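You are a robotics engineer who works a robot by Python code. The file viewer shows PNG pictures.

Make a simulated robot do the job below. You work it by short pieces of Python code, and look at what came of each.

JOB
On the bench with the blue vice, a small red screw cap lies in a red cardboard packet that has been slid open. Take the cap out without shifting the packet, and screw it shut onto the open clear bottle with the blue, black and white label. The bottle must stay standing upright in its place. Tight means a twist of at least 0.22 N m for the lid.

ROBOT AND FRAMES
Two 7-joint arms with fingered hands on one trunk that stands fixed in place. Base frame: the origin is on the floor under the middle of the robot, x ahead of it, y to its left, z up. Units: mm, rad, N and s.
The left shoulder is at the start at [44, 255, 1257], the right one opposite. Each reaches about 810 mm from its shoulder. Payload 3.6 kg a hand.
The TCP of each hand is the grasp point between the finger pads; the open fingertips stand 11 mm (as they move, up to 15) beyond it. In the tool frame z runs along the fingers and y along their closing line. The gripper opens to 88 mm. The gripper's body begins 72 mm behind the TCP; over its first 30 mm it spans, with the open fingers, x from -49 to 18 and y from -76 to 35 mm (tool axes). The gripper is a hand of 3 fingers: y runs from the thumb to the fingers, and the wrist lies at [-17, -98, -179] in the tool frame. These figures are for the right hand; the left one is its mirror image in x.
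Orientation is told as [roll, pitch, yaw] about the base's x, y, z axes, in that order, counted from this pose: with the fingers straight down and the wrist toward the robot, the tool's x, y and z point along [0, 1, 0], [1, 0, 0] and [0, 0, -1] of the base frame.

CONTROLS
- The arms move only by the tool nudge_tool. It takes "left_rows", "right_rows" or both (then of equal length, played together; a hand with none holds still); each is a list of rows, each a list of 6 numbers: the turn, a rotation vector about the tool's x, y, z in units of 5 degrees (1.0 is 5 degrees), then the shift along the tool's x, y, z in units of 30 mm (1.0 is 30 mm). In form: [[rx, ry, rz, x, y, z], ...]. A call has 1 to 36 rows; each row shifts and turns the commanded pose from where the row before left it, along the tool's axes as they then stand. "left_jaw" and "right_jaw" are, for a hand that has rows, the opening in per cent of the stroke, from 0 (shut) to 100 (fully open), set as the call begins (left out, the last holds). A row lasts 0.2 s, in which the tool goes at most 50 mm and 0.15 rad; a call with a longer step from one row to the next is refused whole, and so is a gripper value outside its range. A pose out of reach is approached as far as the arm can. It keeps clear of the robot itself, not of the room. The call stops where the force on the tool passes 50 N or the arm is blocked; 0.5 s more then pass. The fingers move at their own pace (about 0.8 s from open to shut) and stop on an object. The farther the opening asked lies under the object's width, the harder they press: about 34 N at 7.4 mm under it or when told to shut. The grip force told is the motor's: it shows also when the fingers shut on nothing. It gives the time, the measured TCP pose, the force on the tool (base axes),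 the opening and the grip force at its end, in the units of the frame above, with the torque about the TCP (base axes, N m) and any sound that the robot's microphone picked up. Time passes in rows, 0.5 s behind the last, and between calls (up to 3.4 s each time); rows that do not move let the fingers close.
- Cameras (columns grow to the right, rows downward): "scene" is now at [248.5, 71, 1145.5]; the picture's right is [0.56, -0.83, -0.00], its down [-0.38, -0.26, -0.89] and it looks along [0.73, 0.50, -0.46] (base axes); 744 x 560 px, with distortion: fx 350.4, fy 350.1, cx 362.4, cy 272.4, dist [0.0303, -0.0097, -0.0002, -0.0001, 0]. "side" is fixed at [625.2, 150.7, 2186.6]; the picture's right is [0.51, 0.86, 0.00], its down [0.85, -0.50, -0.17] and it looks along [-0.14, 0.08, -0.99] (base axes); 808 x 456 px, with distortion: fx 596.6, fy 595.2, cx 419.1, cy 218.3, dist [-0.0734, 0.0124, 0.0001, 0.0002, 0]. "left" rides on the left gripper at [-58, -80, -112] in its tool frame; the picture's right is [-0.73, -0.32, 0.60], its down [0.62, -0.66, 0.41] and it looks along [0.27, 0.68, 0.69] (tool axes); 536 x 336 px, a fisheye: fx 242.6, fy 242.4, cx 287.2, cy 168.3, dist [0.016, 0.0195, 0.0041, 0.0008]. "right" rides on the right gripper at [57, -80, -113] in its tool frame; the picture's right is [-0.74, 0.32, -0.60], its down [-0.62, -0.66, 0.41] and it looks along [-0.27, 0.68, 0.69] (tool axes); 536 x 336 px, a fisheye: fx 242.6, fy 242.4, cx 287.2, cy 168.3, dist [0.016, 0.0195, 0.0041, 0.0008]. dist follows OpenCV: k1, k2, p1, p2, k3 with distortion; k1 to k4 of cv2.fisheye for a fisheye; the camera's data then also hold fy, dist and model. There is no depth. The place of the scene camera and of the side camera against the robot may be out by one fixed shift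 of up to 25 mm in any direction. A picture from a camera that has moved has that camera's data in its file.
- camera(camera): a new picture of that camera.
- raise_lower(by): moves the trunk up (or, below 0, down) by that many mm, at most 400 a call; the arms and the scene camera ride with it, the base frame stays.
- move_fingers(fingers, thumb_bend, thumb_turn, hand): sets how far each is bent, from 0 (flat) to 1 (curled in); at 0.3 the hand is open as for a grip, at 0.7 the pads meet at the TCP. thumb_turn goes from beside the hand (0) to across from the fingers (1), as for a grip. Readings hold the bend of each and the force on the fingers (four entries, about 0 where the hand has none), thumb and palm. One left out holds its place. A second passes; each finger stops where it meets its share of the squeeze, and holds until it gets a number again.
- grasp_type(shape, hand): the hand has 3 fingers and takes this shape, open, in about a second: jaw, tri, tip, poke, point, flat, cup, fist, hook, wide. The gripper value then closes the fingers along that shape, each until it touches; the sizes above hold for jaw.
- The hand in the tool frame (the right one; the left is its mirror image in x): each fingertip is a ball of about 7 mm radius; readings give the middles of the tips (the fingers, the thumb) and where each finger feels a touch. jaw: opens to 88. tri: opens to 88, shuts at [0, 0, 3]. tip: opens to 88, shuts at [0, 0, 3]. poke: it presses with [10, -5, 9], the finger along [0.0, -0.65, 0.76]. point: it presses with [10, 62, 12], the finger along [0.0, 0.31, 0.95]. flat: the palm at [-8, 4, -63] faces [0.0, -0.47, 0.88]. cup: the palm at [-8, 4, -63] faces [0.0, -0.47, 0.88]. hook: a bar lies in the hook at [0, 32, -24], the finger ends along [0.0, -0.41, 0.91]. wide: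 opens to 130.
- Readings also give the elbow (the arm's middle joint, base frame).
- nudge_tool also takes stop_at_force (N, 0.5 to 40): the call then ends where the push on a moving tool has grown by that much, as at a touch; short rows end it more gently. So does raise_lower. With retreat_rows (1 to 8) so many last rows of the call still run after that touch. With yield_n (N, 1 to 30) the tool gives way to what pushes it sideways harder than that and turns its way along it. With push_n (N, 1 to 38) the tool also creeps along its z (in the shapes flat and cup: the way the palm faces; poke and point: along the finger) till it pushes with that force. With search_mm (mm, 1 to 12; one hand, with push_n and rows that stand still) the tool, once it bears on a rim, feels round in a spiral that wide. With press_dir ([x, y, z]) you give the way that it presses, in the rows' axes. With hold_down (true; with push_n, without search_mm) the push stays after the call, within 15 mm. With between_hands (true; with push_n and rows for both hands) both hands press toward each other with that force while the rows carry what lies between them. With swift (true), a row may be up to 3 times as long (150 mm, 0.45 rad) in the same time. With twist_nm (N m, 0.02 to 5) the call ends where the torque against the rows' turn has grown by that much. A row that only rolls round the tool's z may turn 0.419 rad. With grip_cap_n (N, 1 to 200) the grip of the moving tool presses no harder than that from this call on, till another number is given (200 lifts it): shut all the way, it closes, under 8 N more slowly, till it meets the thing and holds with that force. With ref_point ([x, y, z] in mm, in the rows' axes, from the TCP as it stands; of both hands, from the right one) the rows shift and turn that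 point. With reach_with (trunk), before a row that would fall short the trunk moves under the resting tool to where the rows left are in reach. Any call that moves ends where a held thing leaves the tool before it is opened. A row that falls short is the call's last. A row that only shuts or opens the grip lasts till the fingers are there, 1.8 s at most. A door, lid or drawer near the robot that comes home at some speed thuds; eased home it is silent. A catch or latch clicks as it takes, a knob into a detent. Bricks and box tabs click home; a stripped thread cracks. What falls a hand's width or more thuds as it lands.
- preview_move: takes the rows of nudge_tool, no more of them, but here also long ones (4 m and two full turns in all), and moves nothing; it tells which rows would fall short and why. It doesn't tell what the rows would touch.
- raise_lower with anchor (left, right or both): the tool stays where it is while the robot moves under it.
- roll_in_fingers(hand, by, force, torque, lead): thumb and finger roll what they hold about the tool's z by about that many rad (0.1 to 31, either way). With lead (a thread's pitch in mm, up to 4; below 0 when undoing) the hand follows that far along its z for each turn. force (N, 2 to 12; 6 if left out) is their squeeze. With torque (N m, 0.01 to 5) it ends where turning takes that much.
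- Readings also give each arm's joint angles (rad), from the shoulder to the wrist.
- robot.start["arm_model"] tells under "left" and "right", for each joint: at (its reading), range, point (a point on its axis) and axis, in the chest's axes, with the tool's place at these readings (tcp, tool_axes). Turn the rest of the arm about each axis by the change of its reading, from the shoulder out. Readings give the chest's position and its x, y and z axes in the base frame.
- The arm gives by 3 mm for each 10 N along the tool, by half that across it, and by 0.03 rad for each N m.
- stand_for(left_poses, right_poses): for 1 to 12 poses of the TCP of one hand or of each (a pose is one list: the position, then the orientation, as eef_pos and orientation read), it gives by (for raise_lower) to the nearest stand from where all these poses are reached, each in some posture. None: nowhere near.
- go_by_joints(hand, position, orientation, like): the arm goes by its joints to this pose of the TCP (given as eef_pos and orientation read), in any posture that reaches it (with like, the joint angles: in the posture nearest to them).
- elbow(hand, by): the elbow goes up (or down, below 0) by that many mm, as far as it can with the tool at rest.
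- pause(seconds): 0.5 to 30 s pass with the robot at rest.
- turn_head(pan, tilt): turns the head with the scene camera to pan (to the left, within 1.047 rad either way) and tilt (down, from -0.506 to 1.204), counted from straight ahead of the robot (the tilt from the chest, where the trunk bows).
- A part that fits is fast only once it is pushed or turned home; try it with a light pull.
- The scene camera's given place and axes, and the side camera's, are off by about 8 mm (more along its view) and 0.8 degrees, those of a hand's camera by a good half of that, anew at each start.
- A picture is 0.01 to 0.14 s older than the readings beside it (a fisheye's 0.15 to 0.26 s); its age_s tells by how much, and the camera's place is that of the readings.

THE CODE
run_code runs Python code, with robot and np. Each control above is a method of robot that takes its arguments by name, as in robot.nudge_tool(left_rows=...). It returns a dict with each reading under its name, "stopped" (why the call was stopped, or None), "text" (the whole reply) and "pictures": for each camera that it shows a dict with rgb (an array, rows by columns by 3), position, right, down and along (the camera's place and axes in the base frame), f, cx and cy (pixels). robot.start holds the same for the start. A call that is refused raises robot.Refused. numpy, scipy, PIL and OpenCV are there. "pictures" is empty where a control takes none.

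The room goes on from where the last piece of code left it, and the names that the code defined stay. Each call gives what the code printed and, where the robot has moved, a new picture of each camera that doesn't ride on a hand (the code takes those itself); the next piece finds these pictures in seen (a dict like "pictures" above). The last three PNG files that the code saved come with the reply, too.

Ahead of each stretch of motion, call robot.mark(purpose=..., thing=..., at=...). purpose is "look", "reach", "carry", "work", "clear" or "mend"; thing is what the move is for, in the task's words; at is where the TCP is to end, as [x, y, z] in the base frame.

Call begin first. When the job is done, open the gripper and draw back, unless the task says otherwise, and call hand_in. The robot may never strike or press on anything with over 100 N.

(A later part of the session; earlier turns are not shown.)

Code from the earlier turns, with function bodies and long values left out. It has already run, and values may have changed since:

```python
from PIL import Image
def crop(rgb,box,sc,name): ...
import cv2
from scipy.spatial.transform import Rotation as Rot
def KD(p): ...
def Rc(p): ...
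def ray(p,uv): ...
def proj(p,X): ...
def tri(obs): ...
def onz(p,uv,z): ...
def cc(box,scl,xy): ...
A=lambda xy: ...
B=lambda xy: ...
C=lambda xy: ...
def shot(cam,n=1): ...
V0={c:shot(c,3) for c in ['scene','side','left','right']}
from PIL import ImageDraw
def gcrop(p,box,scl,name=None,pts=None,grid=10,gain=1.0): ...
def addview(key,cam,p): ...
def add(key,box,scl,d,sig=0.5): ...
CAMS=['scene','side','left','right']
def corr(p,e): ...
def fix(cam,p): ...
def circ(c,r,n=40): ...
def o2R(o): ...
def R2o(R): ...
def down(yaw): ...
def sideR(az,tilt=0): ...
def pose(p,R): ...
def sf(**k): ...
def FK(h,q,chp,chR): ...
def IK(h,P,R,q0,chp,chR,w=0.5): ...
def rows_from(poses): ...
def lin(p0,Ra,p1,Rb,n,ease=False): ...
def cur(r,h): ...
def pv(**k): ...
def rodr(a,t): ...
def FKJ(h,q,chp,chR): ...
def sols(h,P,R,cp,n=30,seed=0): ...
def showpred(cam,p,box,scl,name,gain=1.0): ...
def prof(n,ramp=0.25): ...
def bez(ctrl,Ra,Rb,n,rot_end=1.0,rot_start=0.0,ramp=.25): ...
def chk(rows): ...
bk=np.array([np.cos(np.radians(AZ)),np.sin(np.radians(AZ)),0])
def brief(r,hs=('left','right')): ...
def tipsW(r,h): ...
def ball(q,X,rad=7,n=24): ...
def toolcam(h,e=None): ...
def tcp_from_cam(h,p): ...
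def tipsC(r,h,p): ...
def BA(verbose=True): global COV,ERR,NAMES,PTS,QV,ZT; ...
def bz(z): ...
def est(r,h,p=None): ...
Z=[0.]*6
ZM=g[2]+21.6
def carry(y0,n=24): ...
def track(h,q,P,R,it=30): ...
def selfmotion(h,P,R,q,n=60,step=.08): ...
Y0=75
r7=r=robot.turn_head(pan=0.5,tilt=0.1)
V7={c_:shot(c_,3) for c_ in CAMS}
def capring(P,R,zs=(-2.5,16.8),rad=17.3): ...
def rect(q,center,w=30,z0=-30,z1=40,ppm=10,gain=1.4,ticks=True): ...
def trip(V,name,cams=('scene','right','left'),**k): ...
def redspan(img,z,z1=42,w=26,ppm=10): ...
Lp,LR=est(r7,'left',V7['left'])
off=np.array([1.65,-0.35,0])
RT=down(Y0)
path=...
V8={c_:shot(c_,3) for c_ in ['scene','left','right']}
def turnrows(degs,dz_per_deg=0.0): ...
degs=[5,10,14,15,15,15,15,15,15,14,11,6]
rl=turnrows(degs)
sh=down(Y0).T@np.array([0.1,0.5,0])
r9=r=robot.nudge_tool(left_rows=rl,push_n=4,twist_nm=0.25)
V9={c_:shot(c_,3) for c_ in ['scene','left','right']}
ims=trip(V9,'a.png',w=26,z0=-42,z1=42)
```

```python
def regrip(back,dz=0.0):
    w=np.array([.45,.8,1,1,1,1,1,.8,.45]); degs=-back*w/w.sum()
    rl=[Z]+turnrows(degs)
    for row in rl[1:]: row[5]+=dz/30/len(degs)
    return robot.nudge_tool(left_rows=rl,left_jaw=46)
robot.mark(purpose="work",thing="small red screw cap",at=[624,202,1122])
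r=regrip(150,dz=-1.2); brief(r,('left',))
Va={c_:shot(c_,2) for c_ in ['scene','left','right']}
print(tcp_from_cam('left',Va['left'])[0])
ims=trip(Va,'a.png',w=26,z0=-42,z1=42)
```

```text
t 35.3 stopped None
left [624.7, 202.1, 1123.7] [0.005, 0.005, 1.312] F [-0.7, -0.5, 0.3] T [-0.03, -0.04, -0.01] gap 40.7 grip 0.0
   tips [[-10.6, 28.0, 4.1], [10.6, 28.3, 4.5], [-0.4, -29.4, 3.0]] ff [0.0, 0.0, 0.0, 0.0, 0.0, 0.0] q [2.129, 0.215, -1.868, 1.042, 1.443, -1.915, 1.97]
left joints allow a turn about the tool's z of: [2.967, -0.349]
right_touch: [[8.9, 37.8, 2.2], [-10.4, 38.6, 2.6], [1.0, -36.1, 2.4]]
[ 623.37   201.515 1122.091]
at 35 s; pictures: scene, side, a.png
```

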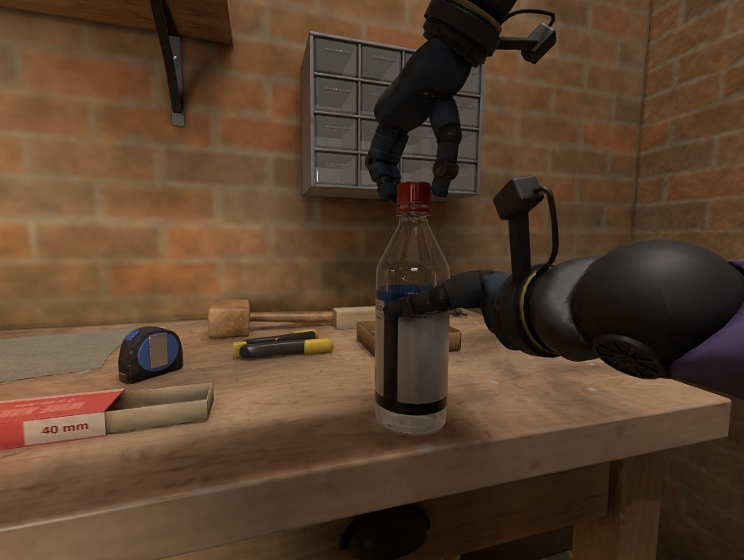

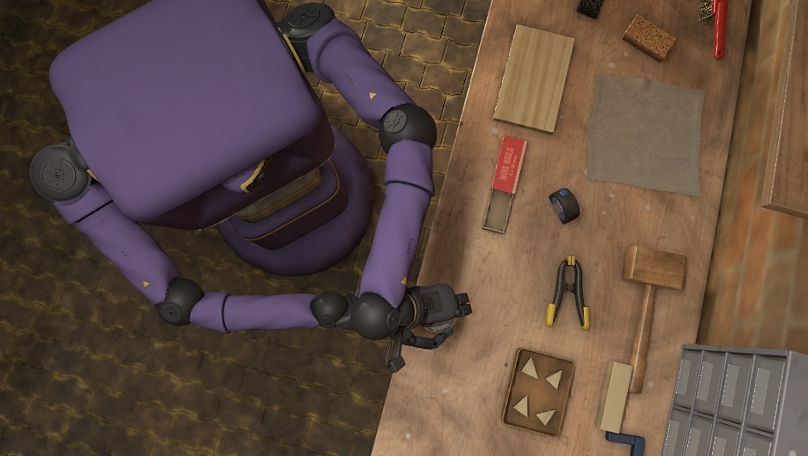

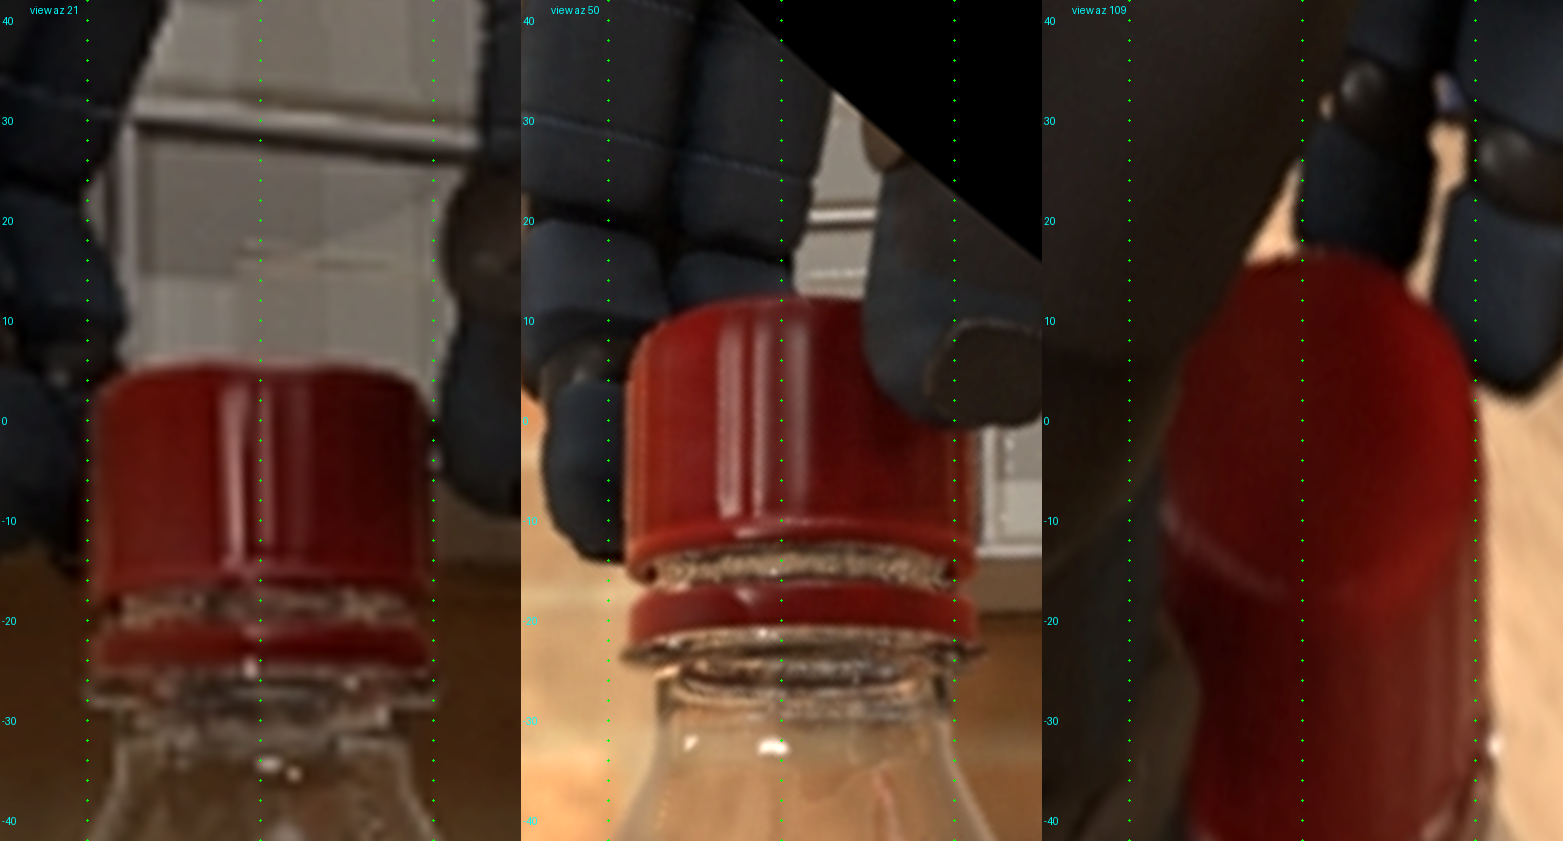

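```python
robot.mark(purpose="work",thing="small red screw cap",at=[624,202,1121])
degs=[5,10,14,15,15,15,15,15,14,13,11,8]
r10=r=robot.nudge_tool(left_rows=[Z]+turnrows(degs),left_jaw=0,grip_cap_n=20,push_n=4,twist_nm=0.2); brief(r)
Vb={c_:shot(c_,3) for c_ in ['scene','left','right']}
print(tcp_from_cam('left',Vb['left'])[0])
ims=trip(Vb,'a.png',w=26,z0=-42,z1=42)
```

```text
t 39.3 stopped stopped in row 12 (left hand): the torque grew by the amount asked; the commanded pose is now the measured one
left [624.7, 203.1, 1120.4] [-0.004, -0.008, -0.774] F [0.0, -0.1, 2.2] T [0.01, 0.04, 0.07] gap 22.7 grip 20.3
   tips [[-10.1, 19.9, 2.8], [11.2, 19.4, 2.9], [-0.4, -22.4, 2.0]] ff [11.4, 7.1, 0.1, 0.0, 19.2, 0.0] q [1.913, 0.674, -1.443, 1.3, 1.745, -1.215, -0.127]
right [622.5, 201.4, 1007.0] [1.31, 0.001, -0.06] F [0.5, -0.7, 0.2] T [-0.02, 0.0, -0.1] gap 68.0 grip 19.6
   tips [[10.8, 42.5, 2.6], [-9.5, 42.0, 3.5], [0.7, -40.0, 3.2]] ff [8.1, 11.7, 0.0, 0.1, 19.6, 0.0] q [1.271, -0.035, -1.292, 1.136, -2.815, 0.367, -0.983]
left joints allow a turn about the tool's z of: [0.873, -2.443]
stopped in row 12 (left hand): the torque grew by the amount asked; the commanded pose is now the measured one
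left_touch: [[-8.5, 15.3, 2.4], [7.3, 15.0, 3.4], [-0.3, -16.1, 1.6]]
right_touch: [[9.3, 36.2, 3.4], [-10.5, 38.3, 2.3], [-0.1, -35.8, 2.3]]
[ 625.653  203.783 1119.579]
at 39 s; pictures: scene, side, a.png
```

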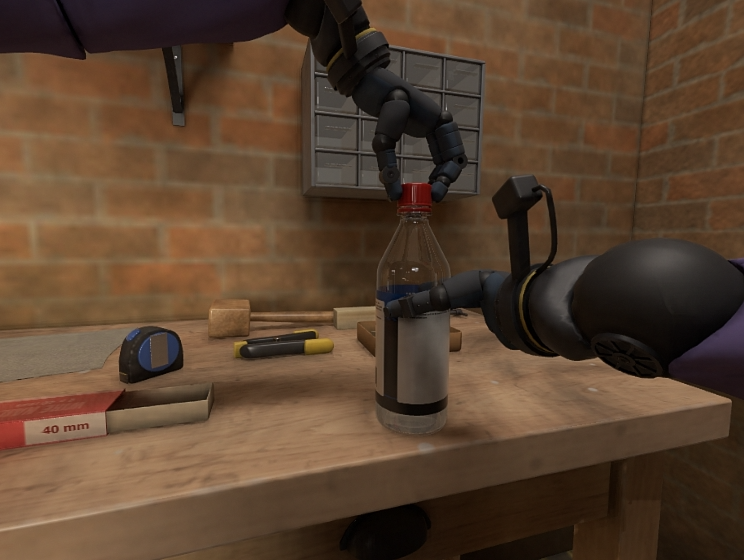

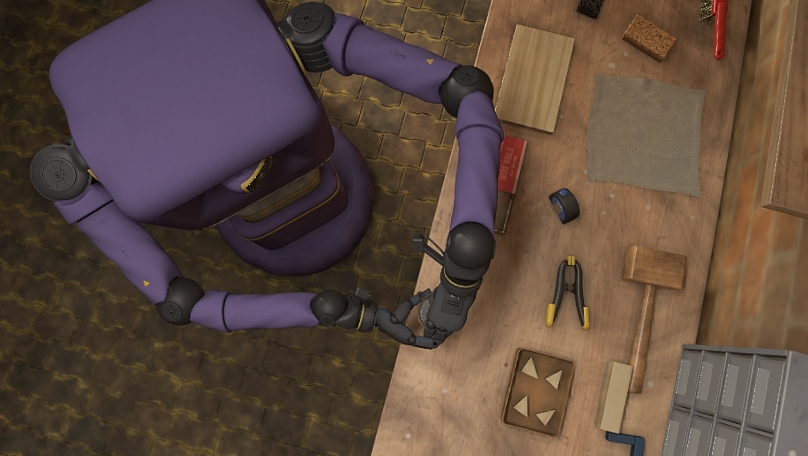

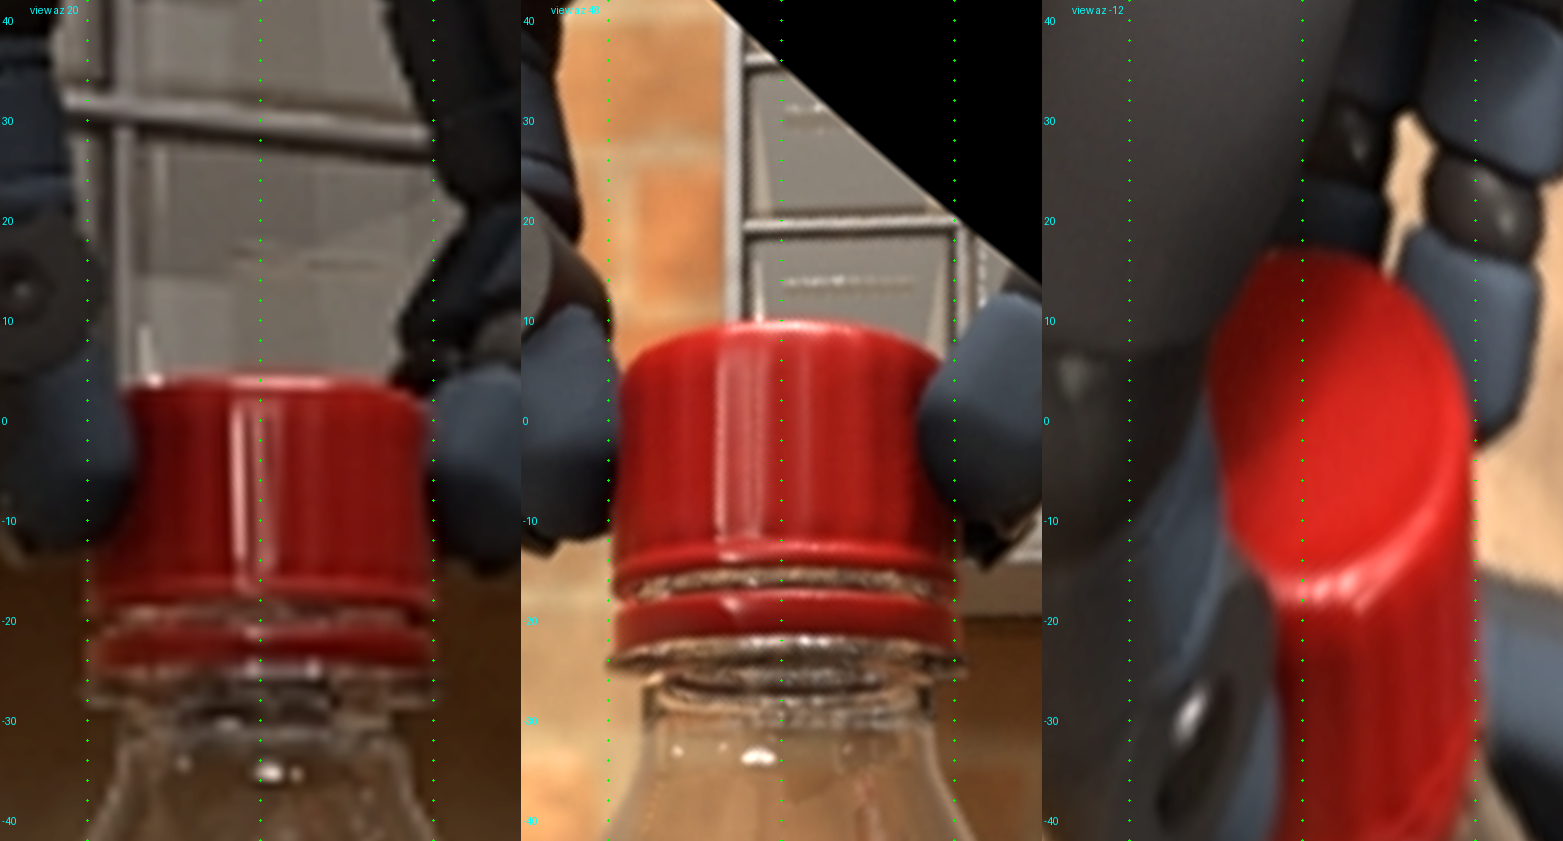

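```python
robot.mark(purpose="work",thing="small red screw cap",at=[624.7,203,1120])
r11=r=robot.nudge_tool(left_rows=turnrows([2]*17),push_n=4,twist_nm=0.28); brief(r)
Vc={c_:shot(c_,3) for c_ in ['scene','left','right']}
ims=trip(Vc,'a.png',w=26,z0=-42,z1=42)
ims=[rect(fix('scene',V['scene']),bz(ZM),w=50,z0=-255,z1=20,ppm=4,ticks=False)[0] for V in (V7,Vb,Vc)]
im=Image.new('RGB',(401*3,ims[0].height)); [im.paste(i,(401*k,0)) for k,i in enumerate(ims)]; im.save('b.png')
```

```text
t 41.3 stopped stopped in row 5 (left hand): the torque grew by the amount asked; the commanded pose is now the measured one
left [625.7, 202.8, 1121.7] [-0.002, -0.008, -0.898] F [0.4, 0.2, 0.2] T [0.02, 0.02, 0.31] gap 23.0 grip 20.1
   tips [[-10.2, 19.5, 3.6], [10.1, 19.5, 3.9], [-2.3, -22.5, 1.9]] ff [13.7, 6.3, 0.1, 0.1, 20.7, 0.0] q [1.888, 0.651, -1.401, 1.23, 1.806, -1.258, -0.297]
right [622.6, 201.7, 1006.9] [1.307, 0.0, -0.075] F [-1.2, -0.3, 0.0] T [0.0, -0.01, -0.31] gap 68.5 grip 20.2
   tips [[10.8, 42.5, 2.6], [-9.5, 42.0, 3.5], [0.7, -40.0, 3.2]] ff [8.2, 10.0, 0.1, 0.0, 19.1, 0.0] q [1.255, -0.04, -1.272, 1.145, -2.847, 0.389, -0.976]
left joints allow a turn about the tool's z of: [0.698, -2.618]
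stopped in row 5 (left hand): the torque grew by the amount asked; the commanded pose is now the measured one
left_touch: [[-8.1, 14.8, 4.2], [7.1, 15.2, 5.0], [-0.6, -16.7, 1.8]]
right_touch: [[9.1, 37.2, 3.4], [-9.4, 38.9, 1.5], [-0.7, -35.7, 2.5]]
at 41 s; pictures: scene, side, a.png, b.png
```

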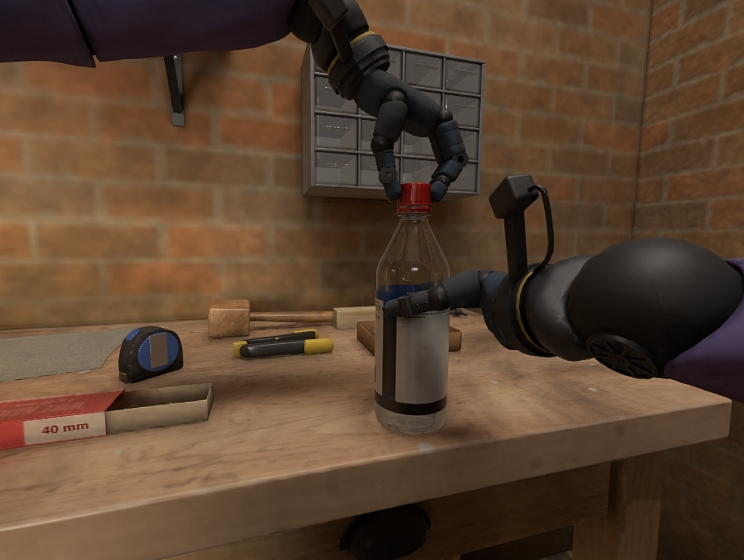

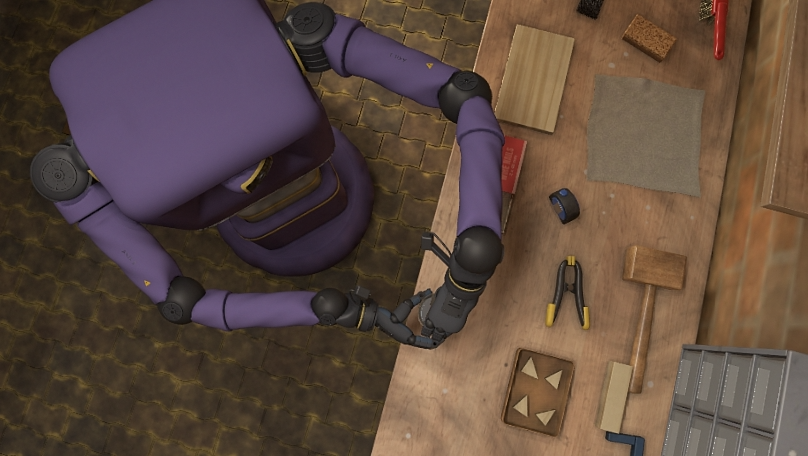

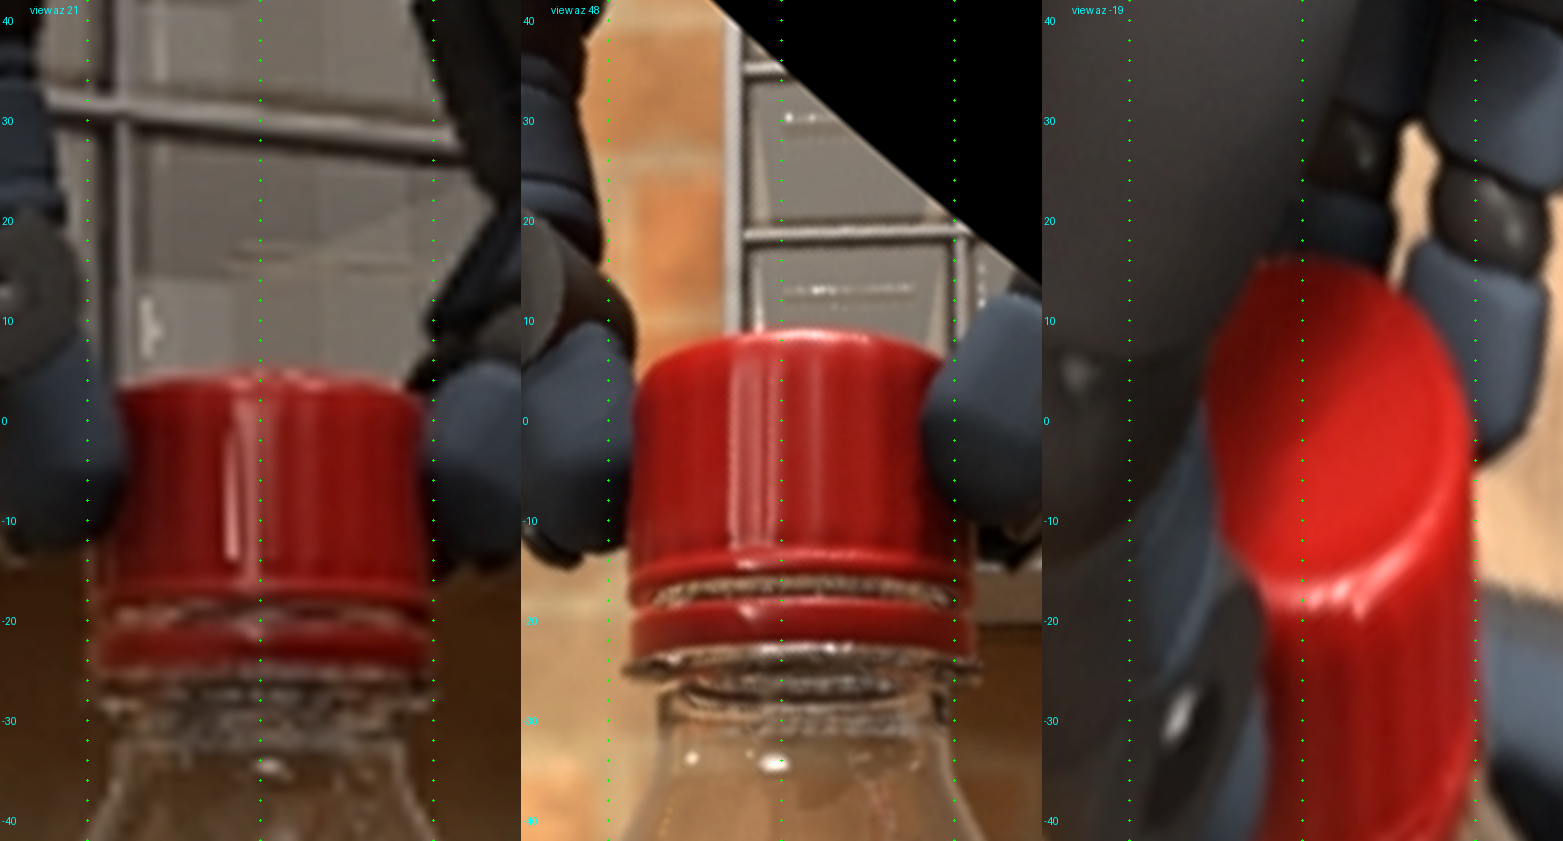

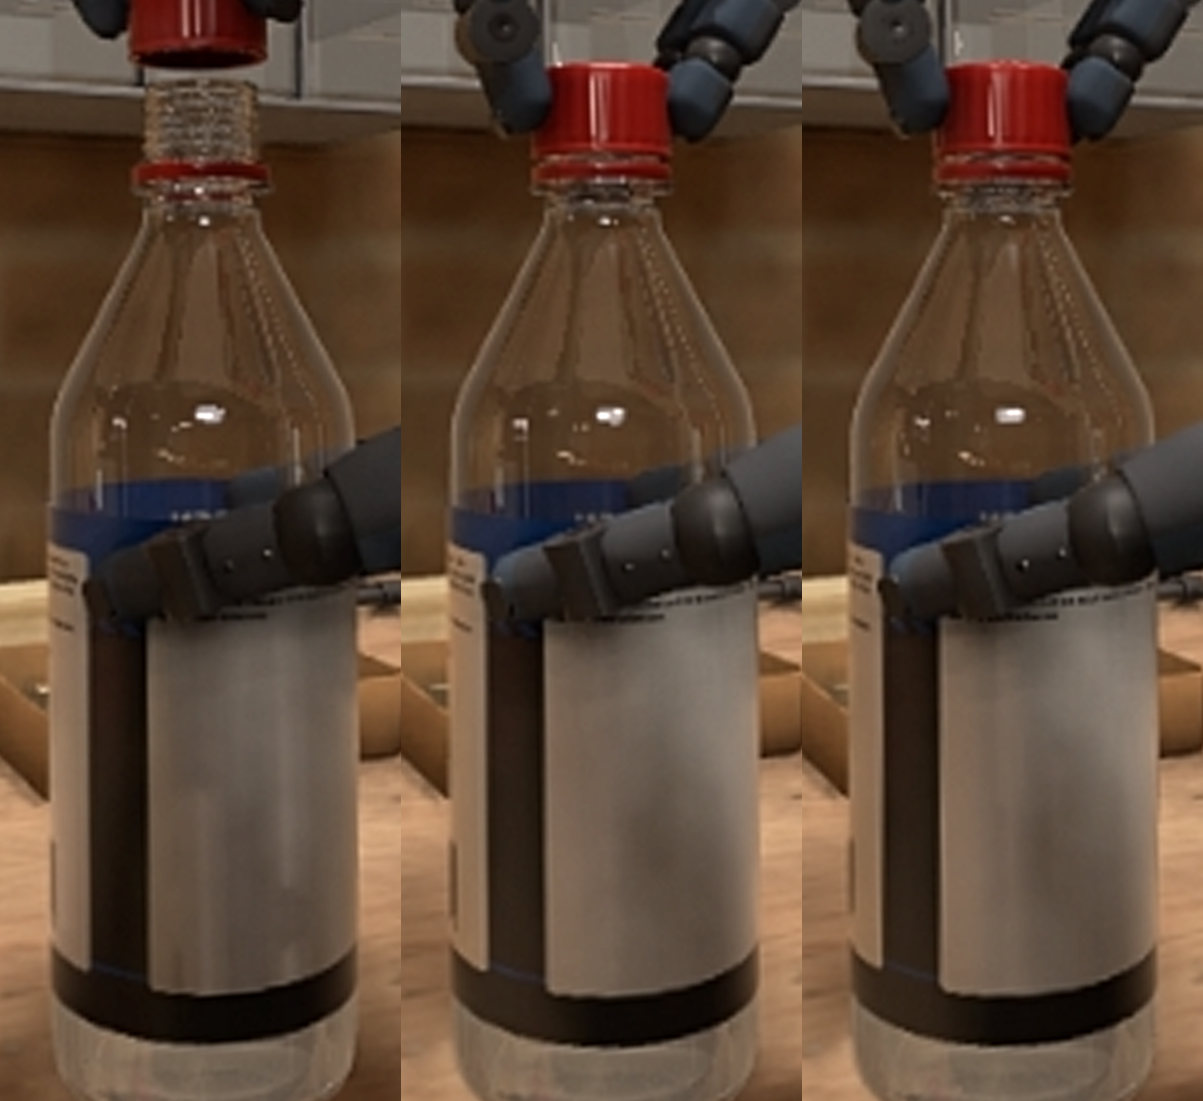

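```python
Lp,LR=est(r11,'left',Vc['left'])
endL=np.array([555.,300,1200])
path=bez([Lp,Lp+[0,0,55],Lp+[-20,30,77],endL],LR,down(-40),10,rot_start=.25); rl=[Z]+rows_from(path); print(chk(rl),pv(left_rows=rl))
robot.mark(purpose="clear",thing="small red screw cap",at=[float(v) for v in endL])
r12=r=robot.nudge_tool(left_rows=rl,left_jaw=70); brief(r)
Vd={c_:shot(c_,4) for c_ in ['scene','left','right']}
ims=trip(Vd,'a.png',w=26,z0=-42,z1=22)
Rp,RR=est(r12,'right',Vd['right'])
endR=Rp-125*bk+np.array([-25,0,25])
pathR=bez([Rp,Rp-70*bk,Rp-100*bk,endR],RR,RR,10); rr=[Z,Z]+rows_from(pathR); print(chk(rr),pv(right_rows=rr))
```

```text
max rot 0.035 max step 21.5 n 11 every row is in reach
left fingertips at the last pose, as now bent (base frame): [[564.0, 280.0, 1196.0], [577.0, 295.0, 1196.0], [538.0, 313.0, 1198.0]]
t 45.5 stopped None
left [557.2, 300.2, 1198.0] [0.001, 0.0, -0.706] F [-0.4, 0.5, -0.1] T [0.02, 0.01, 0.02] gap 60.5 grip 0.1
   tips [[-9.4, 37.6, 3.9], [10.8, 37.4, 3.8], [0.3, -38.2, 1.9]] ff [0.1, 0.0, 0.1, 0.0, 0.1, 0.0] q [2.04, 0.929, -1.353, 1.447, 1.805, -1.435, -0.108]
right [622.2, 201.3, 1006.9] [1.307, 0.0, -0.068] F [0.4, -1.5, 0.9] T [-0.01, -0.06, -0.02] gap 68.4 grip 19.3
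   tips [[10.8, 42.5, 2.6], [-9.5, 42.0, 3.5], [0.7, -40.0, 3.2]] ff [8.4, 11.2, 0.0, 0.1, 19.6, 0.0] q [1.257, -0.038, -1.281, 1.134, -2.827, 0.368, -0.988]
left joints allow a turn about the tool's z of: [1.047, -2.618]
right_touch: [[8.7, 37.1, 3.4], [-9.9, 38.3, 2.1], [-0.5, -35.8, 3.0]]
max rot 0.000 max step 18.1 n 12 every row is in reach
right fingertips at the last pose, as now bent (base frame): [[634.0, 78.0, 1040.0], [633.0, 73.0, 1021.0], [551.0, 81.0, 1030.0]]
at 46 s; pictures: scene, side, a.png
```

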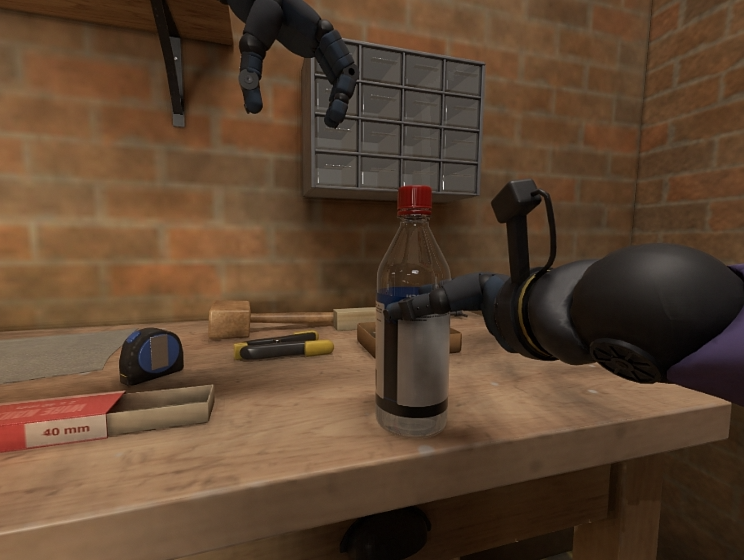

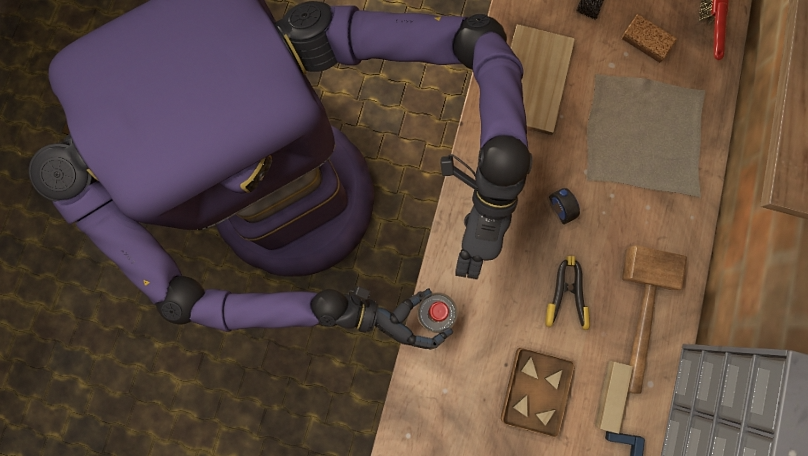

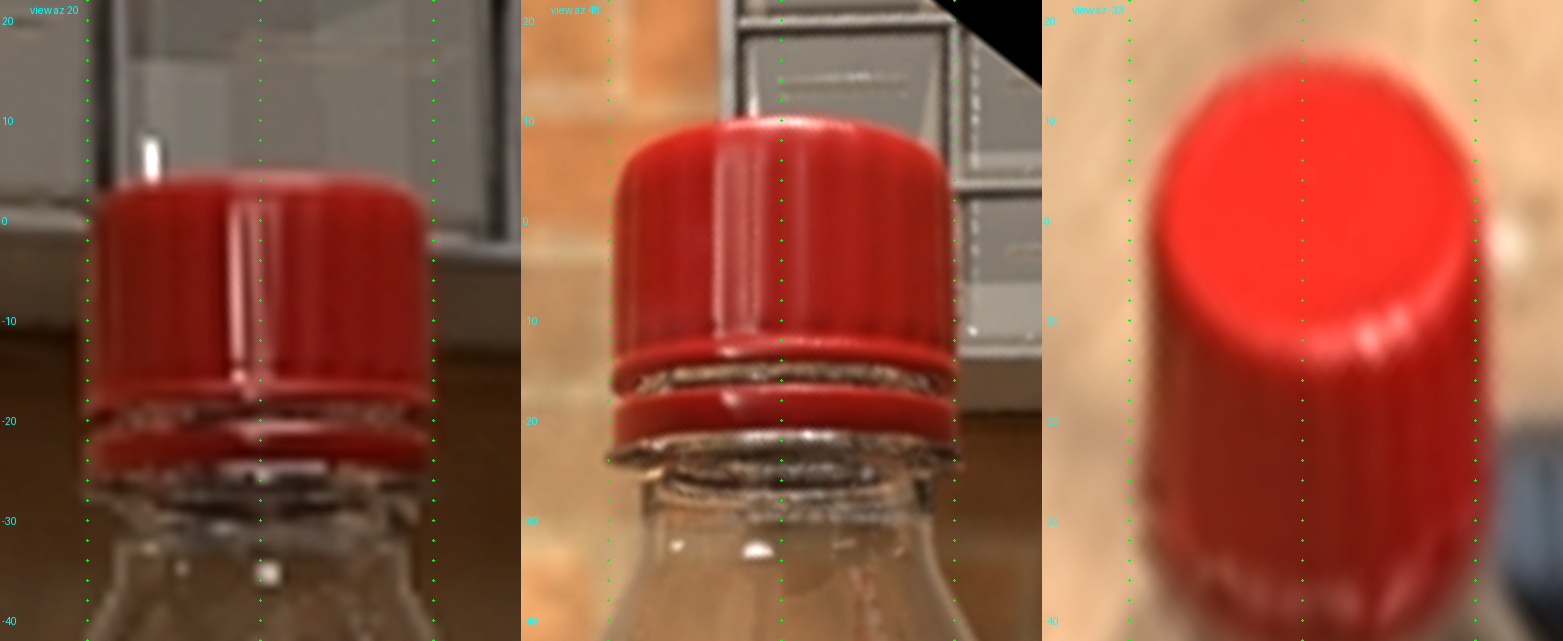

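```python
endR=Rp-130*bk+np.array([-12,0,20])
pathR=bez([Rp,Rp-75*bk,Rp-110*bk,endR],RR,RR,10); rr=[Z,Z]+rows_from(pathR)
robot.mark(purpose="clear",thing="clear bottle",at=[float(v) for v in endR])
r13=r=robot.nudge_tool(right_rows=rr,right_jaw=100); brief(r)
Ve={c_:shot(c_,3) for c_ in CAMS}
a=gcrop(V0['side'],(390,110,610,350),3,None,grid=0); b=gcrop(Ve['side'],(390,110,610,350),3,None,grid=0)
im=Image.new('RGB',(1320,720)); im.paste(a,(0,0)); im.paste(b,(660,0)); im.save('a.png')
showpred('scene',Ve['scene'],(0,160,480,470),3,'b.png',gain=1.3)
ims=[rect(fix('scene',V['scene']),bz(ZM),w=50,z0=-265,z1=20,ppm=3,ticks=False)[0] for V in (V0,Ve)]+[rect(fix('right',Ve['right']),bz(ZM),w=50,z0=-265,z1=20,ppm=3,ticks=False)[0]]
im=Image.new('RGB',(301*3,ims[0].height)); [im.paste(i,(301*k,0)) for k,i in enumerate(ims)]; im.save('c.png')
```

```text
t 49.8 stopped None
left [556.7, 299.8, 1198.2] [0.001, 0.0, -0.706] F [0.5, -0.3, -0.2] T [-0.01, 0.04, -0.01] gap 60.5 grip 0.1
   tips [[-9.4, 37.6, 3.9], [10.8, 37.4, 3.8], [0.3, -38.2, 1.9]] ff [0.1, 0.1, 0.0, 0.1, 0.0, 0.0] q [2.047, 0.929, -1.351, 1.445, 1.806, -1.442, -0.106]
right [604.3, 72.5, 1026.8] [1.308, 0.002, -0.067] F [0.7, -0.3, -0.9] T [0.0, 0.01, -0.02] gap 85.5 grip 0.1
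   tips [[10.7, 52.2, 3.3], [-9.5, 51.4, 3.5], [-0.9, -51.8, 1.0]] ff [0.0, 0.1, 0.1, 0.0, 0.0, 0.0] q [1.211, 0.375, -1.211, 1.602, -2.646, 0.454, -1.105]
right joints allow a turn about the tool's z of: [2.269, -1.745]
at 50 s; pictures: scene, side, a.png, b.png, c.png
```

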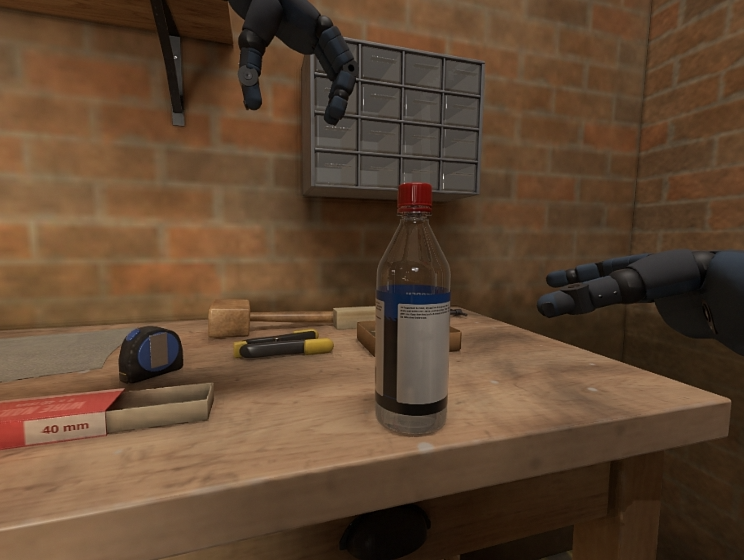

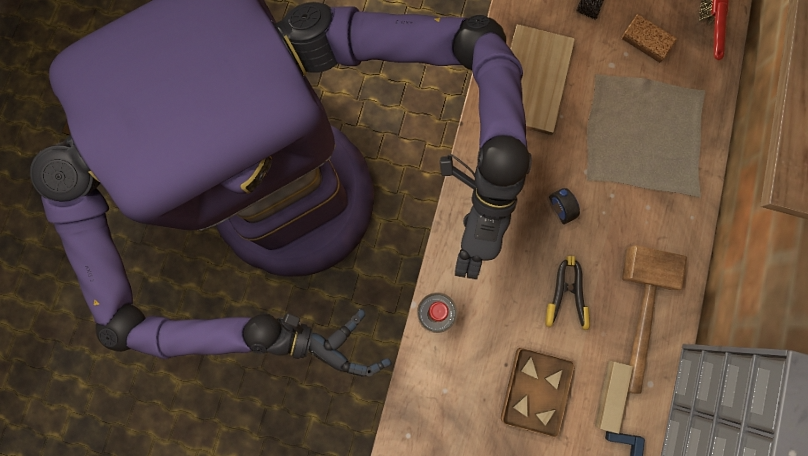

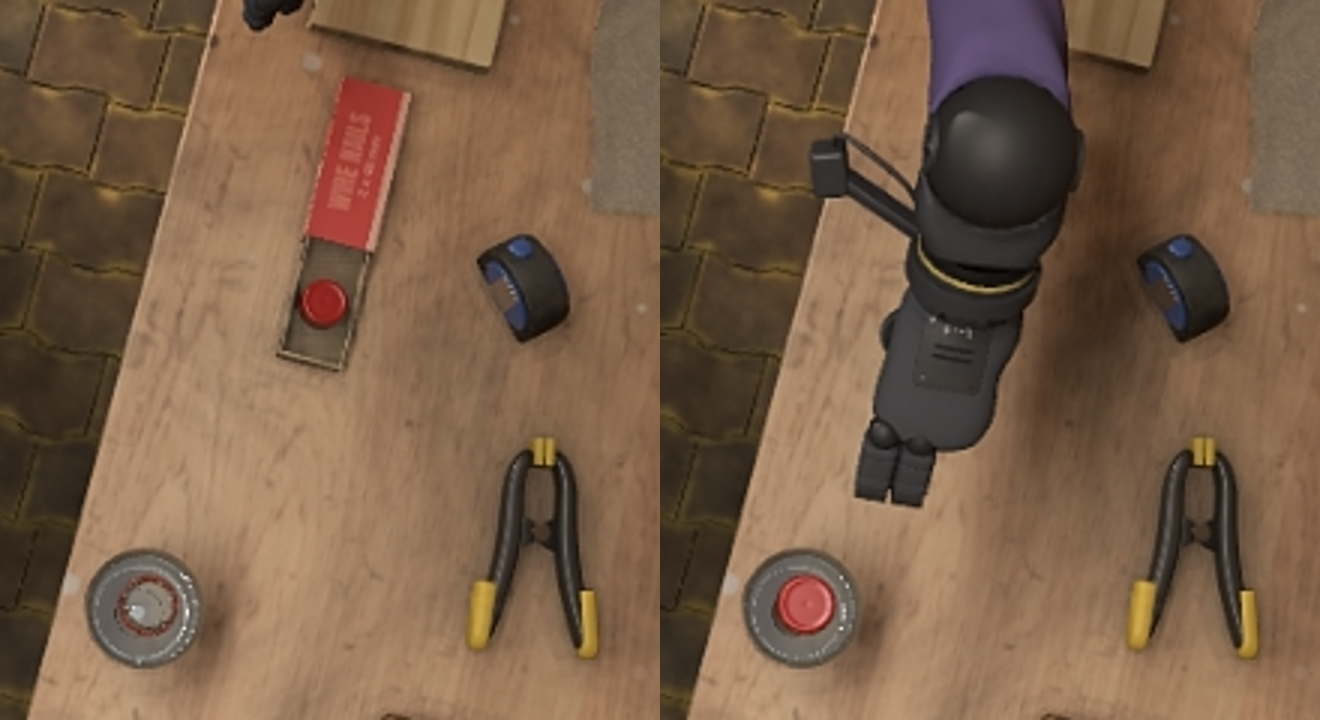

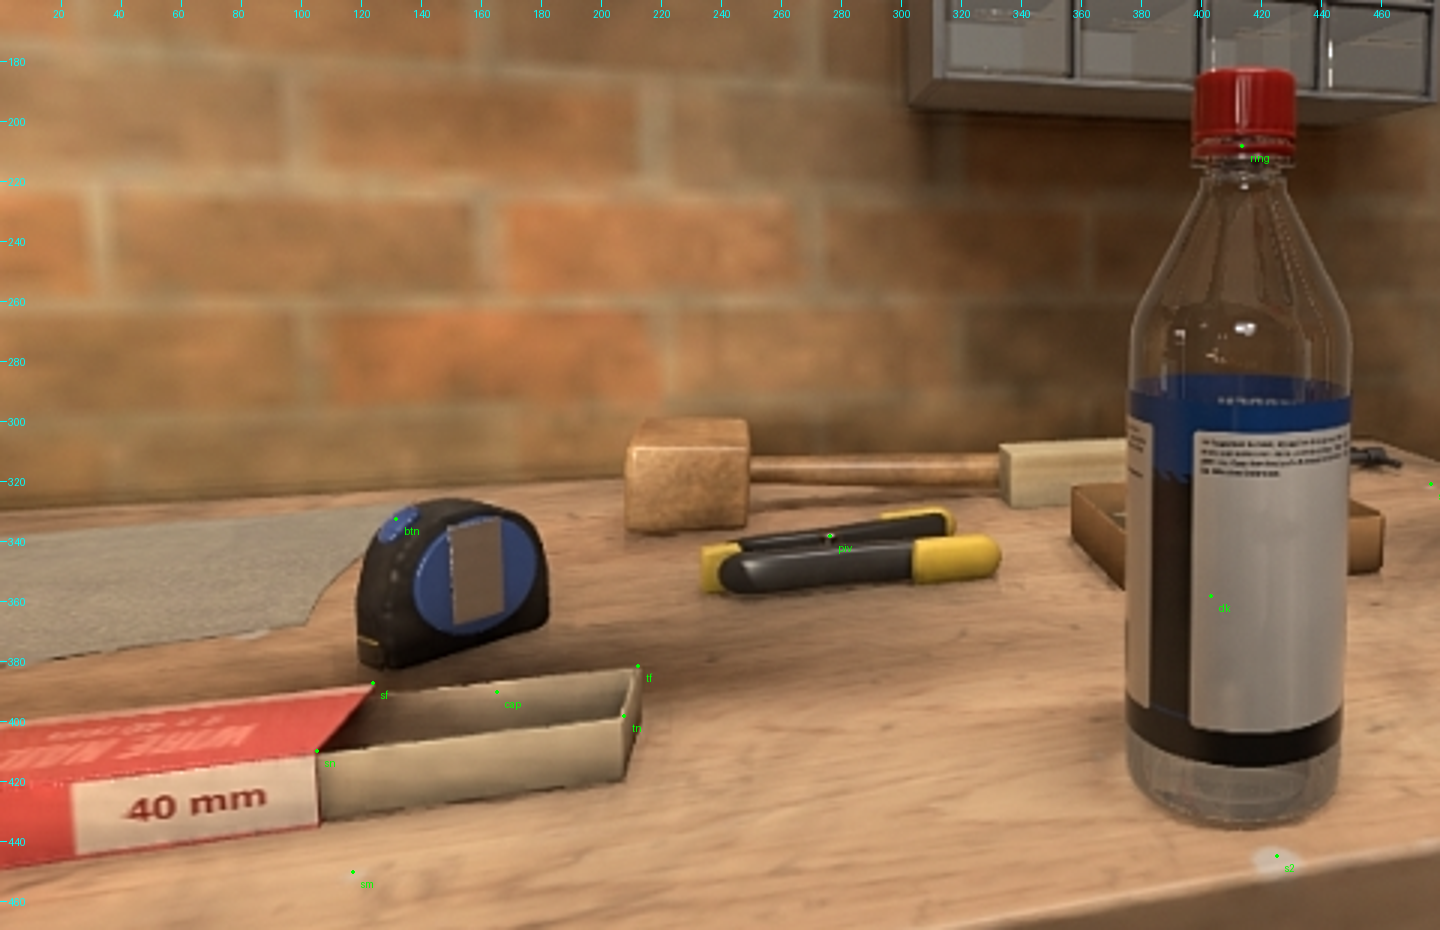

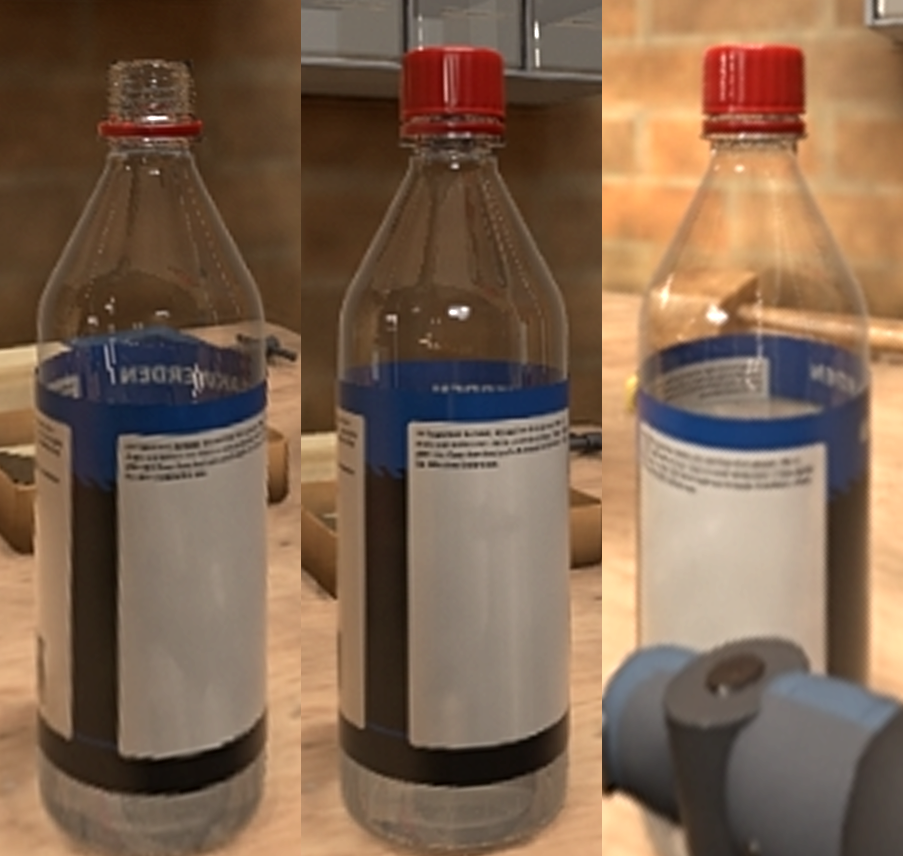

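Request:
hand_in()

```text
Handed in.
```

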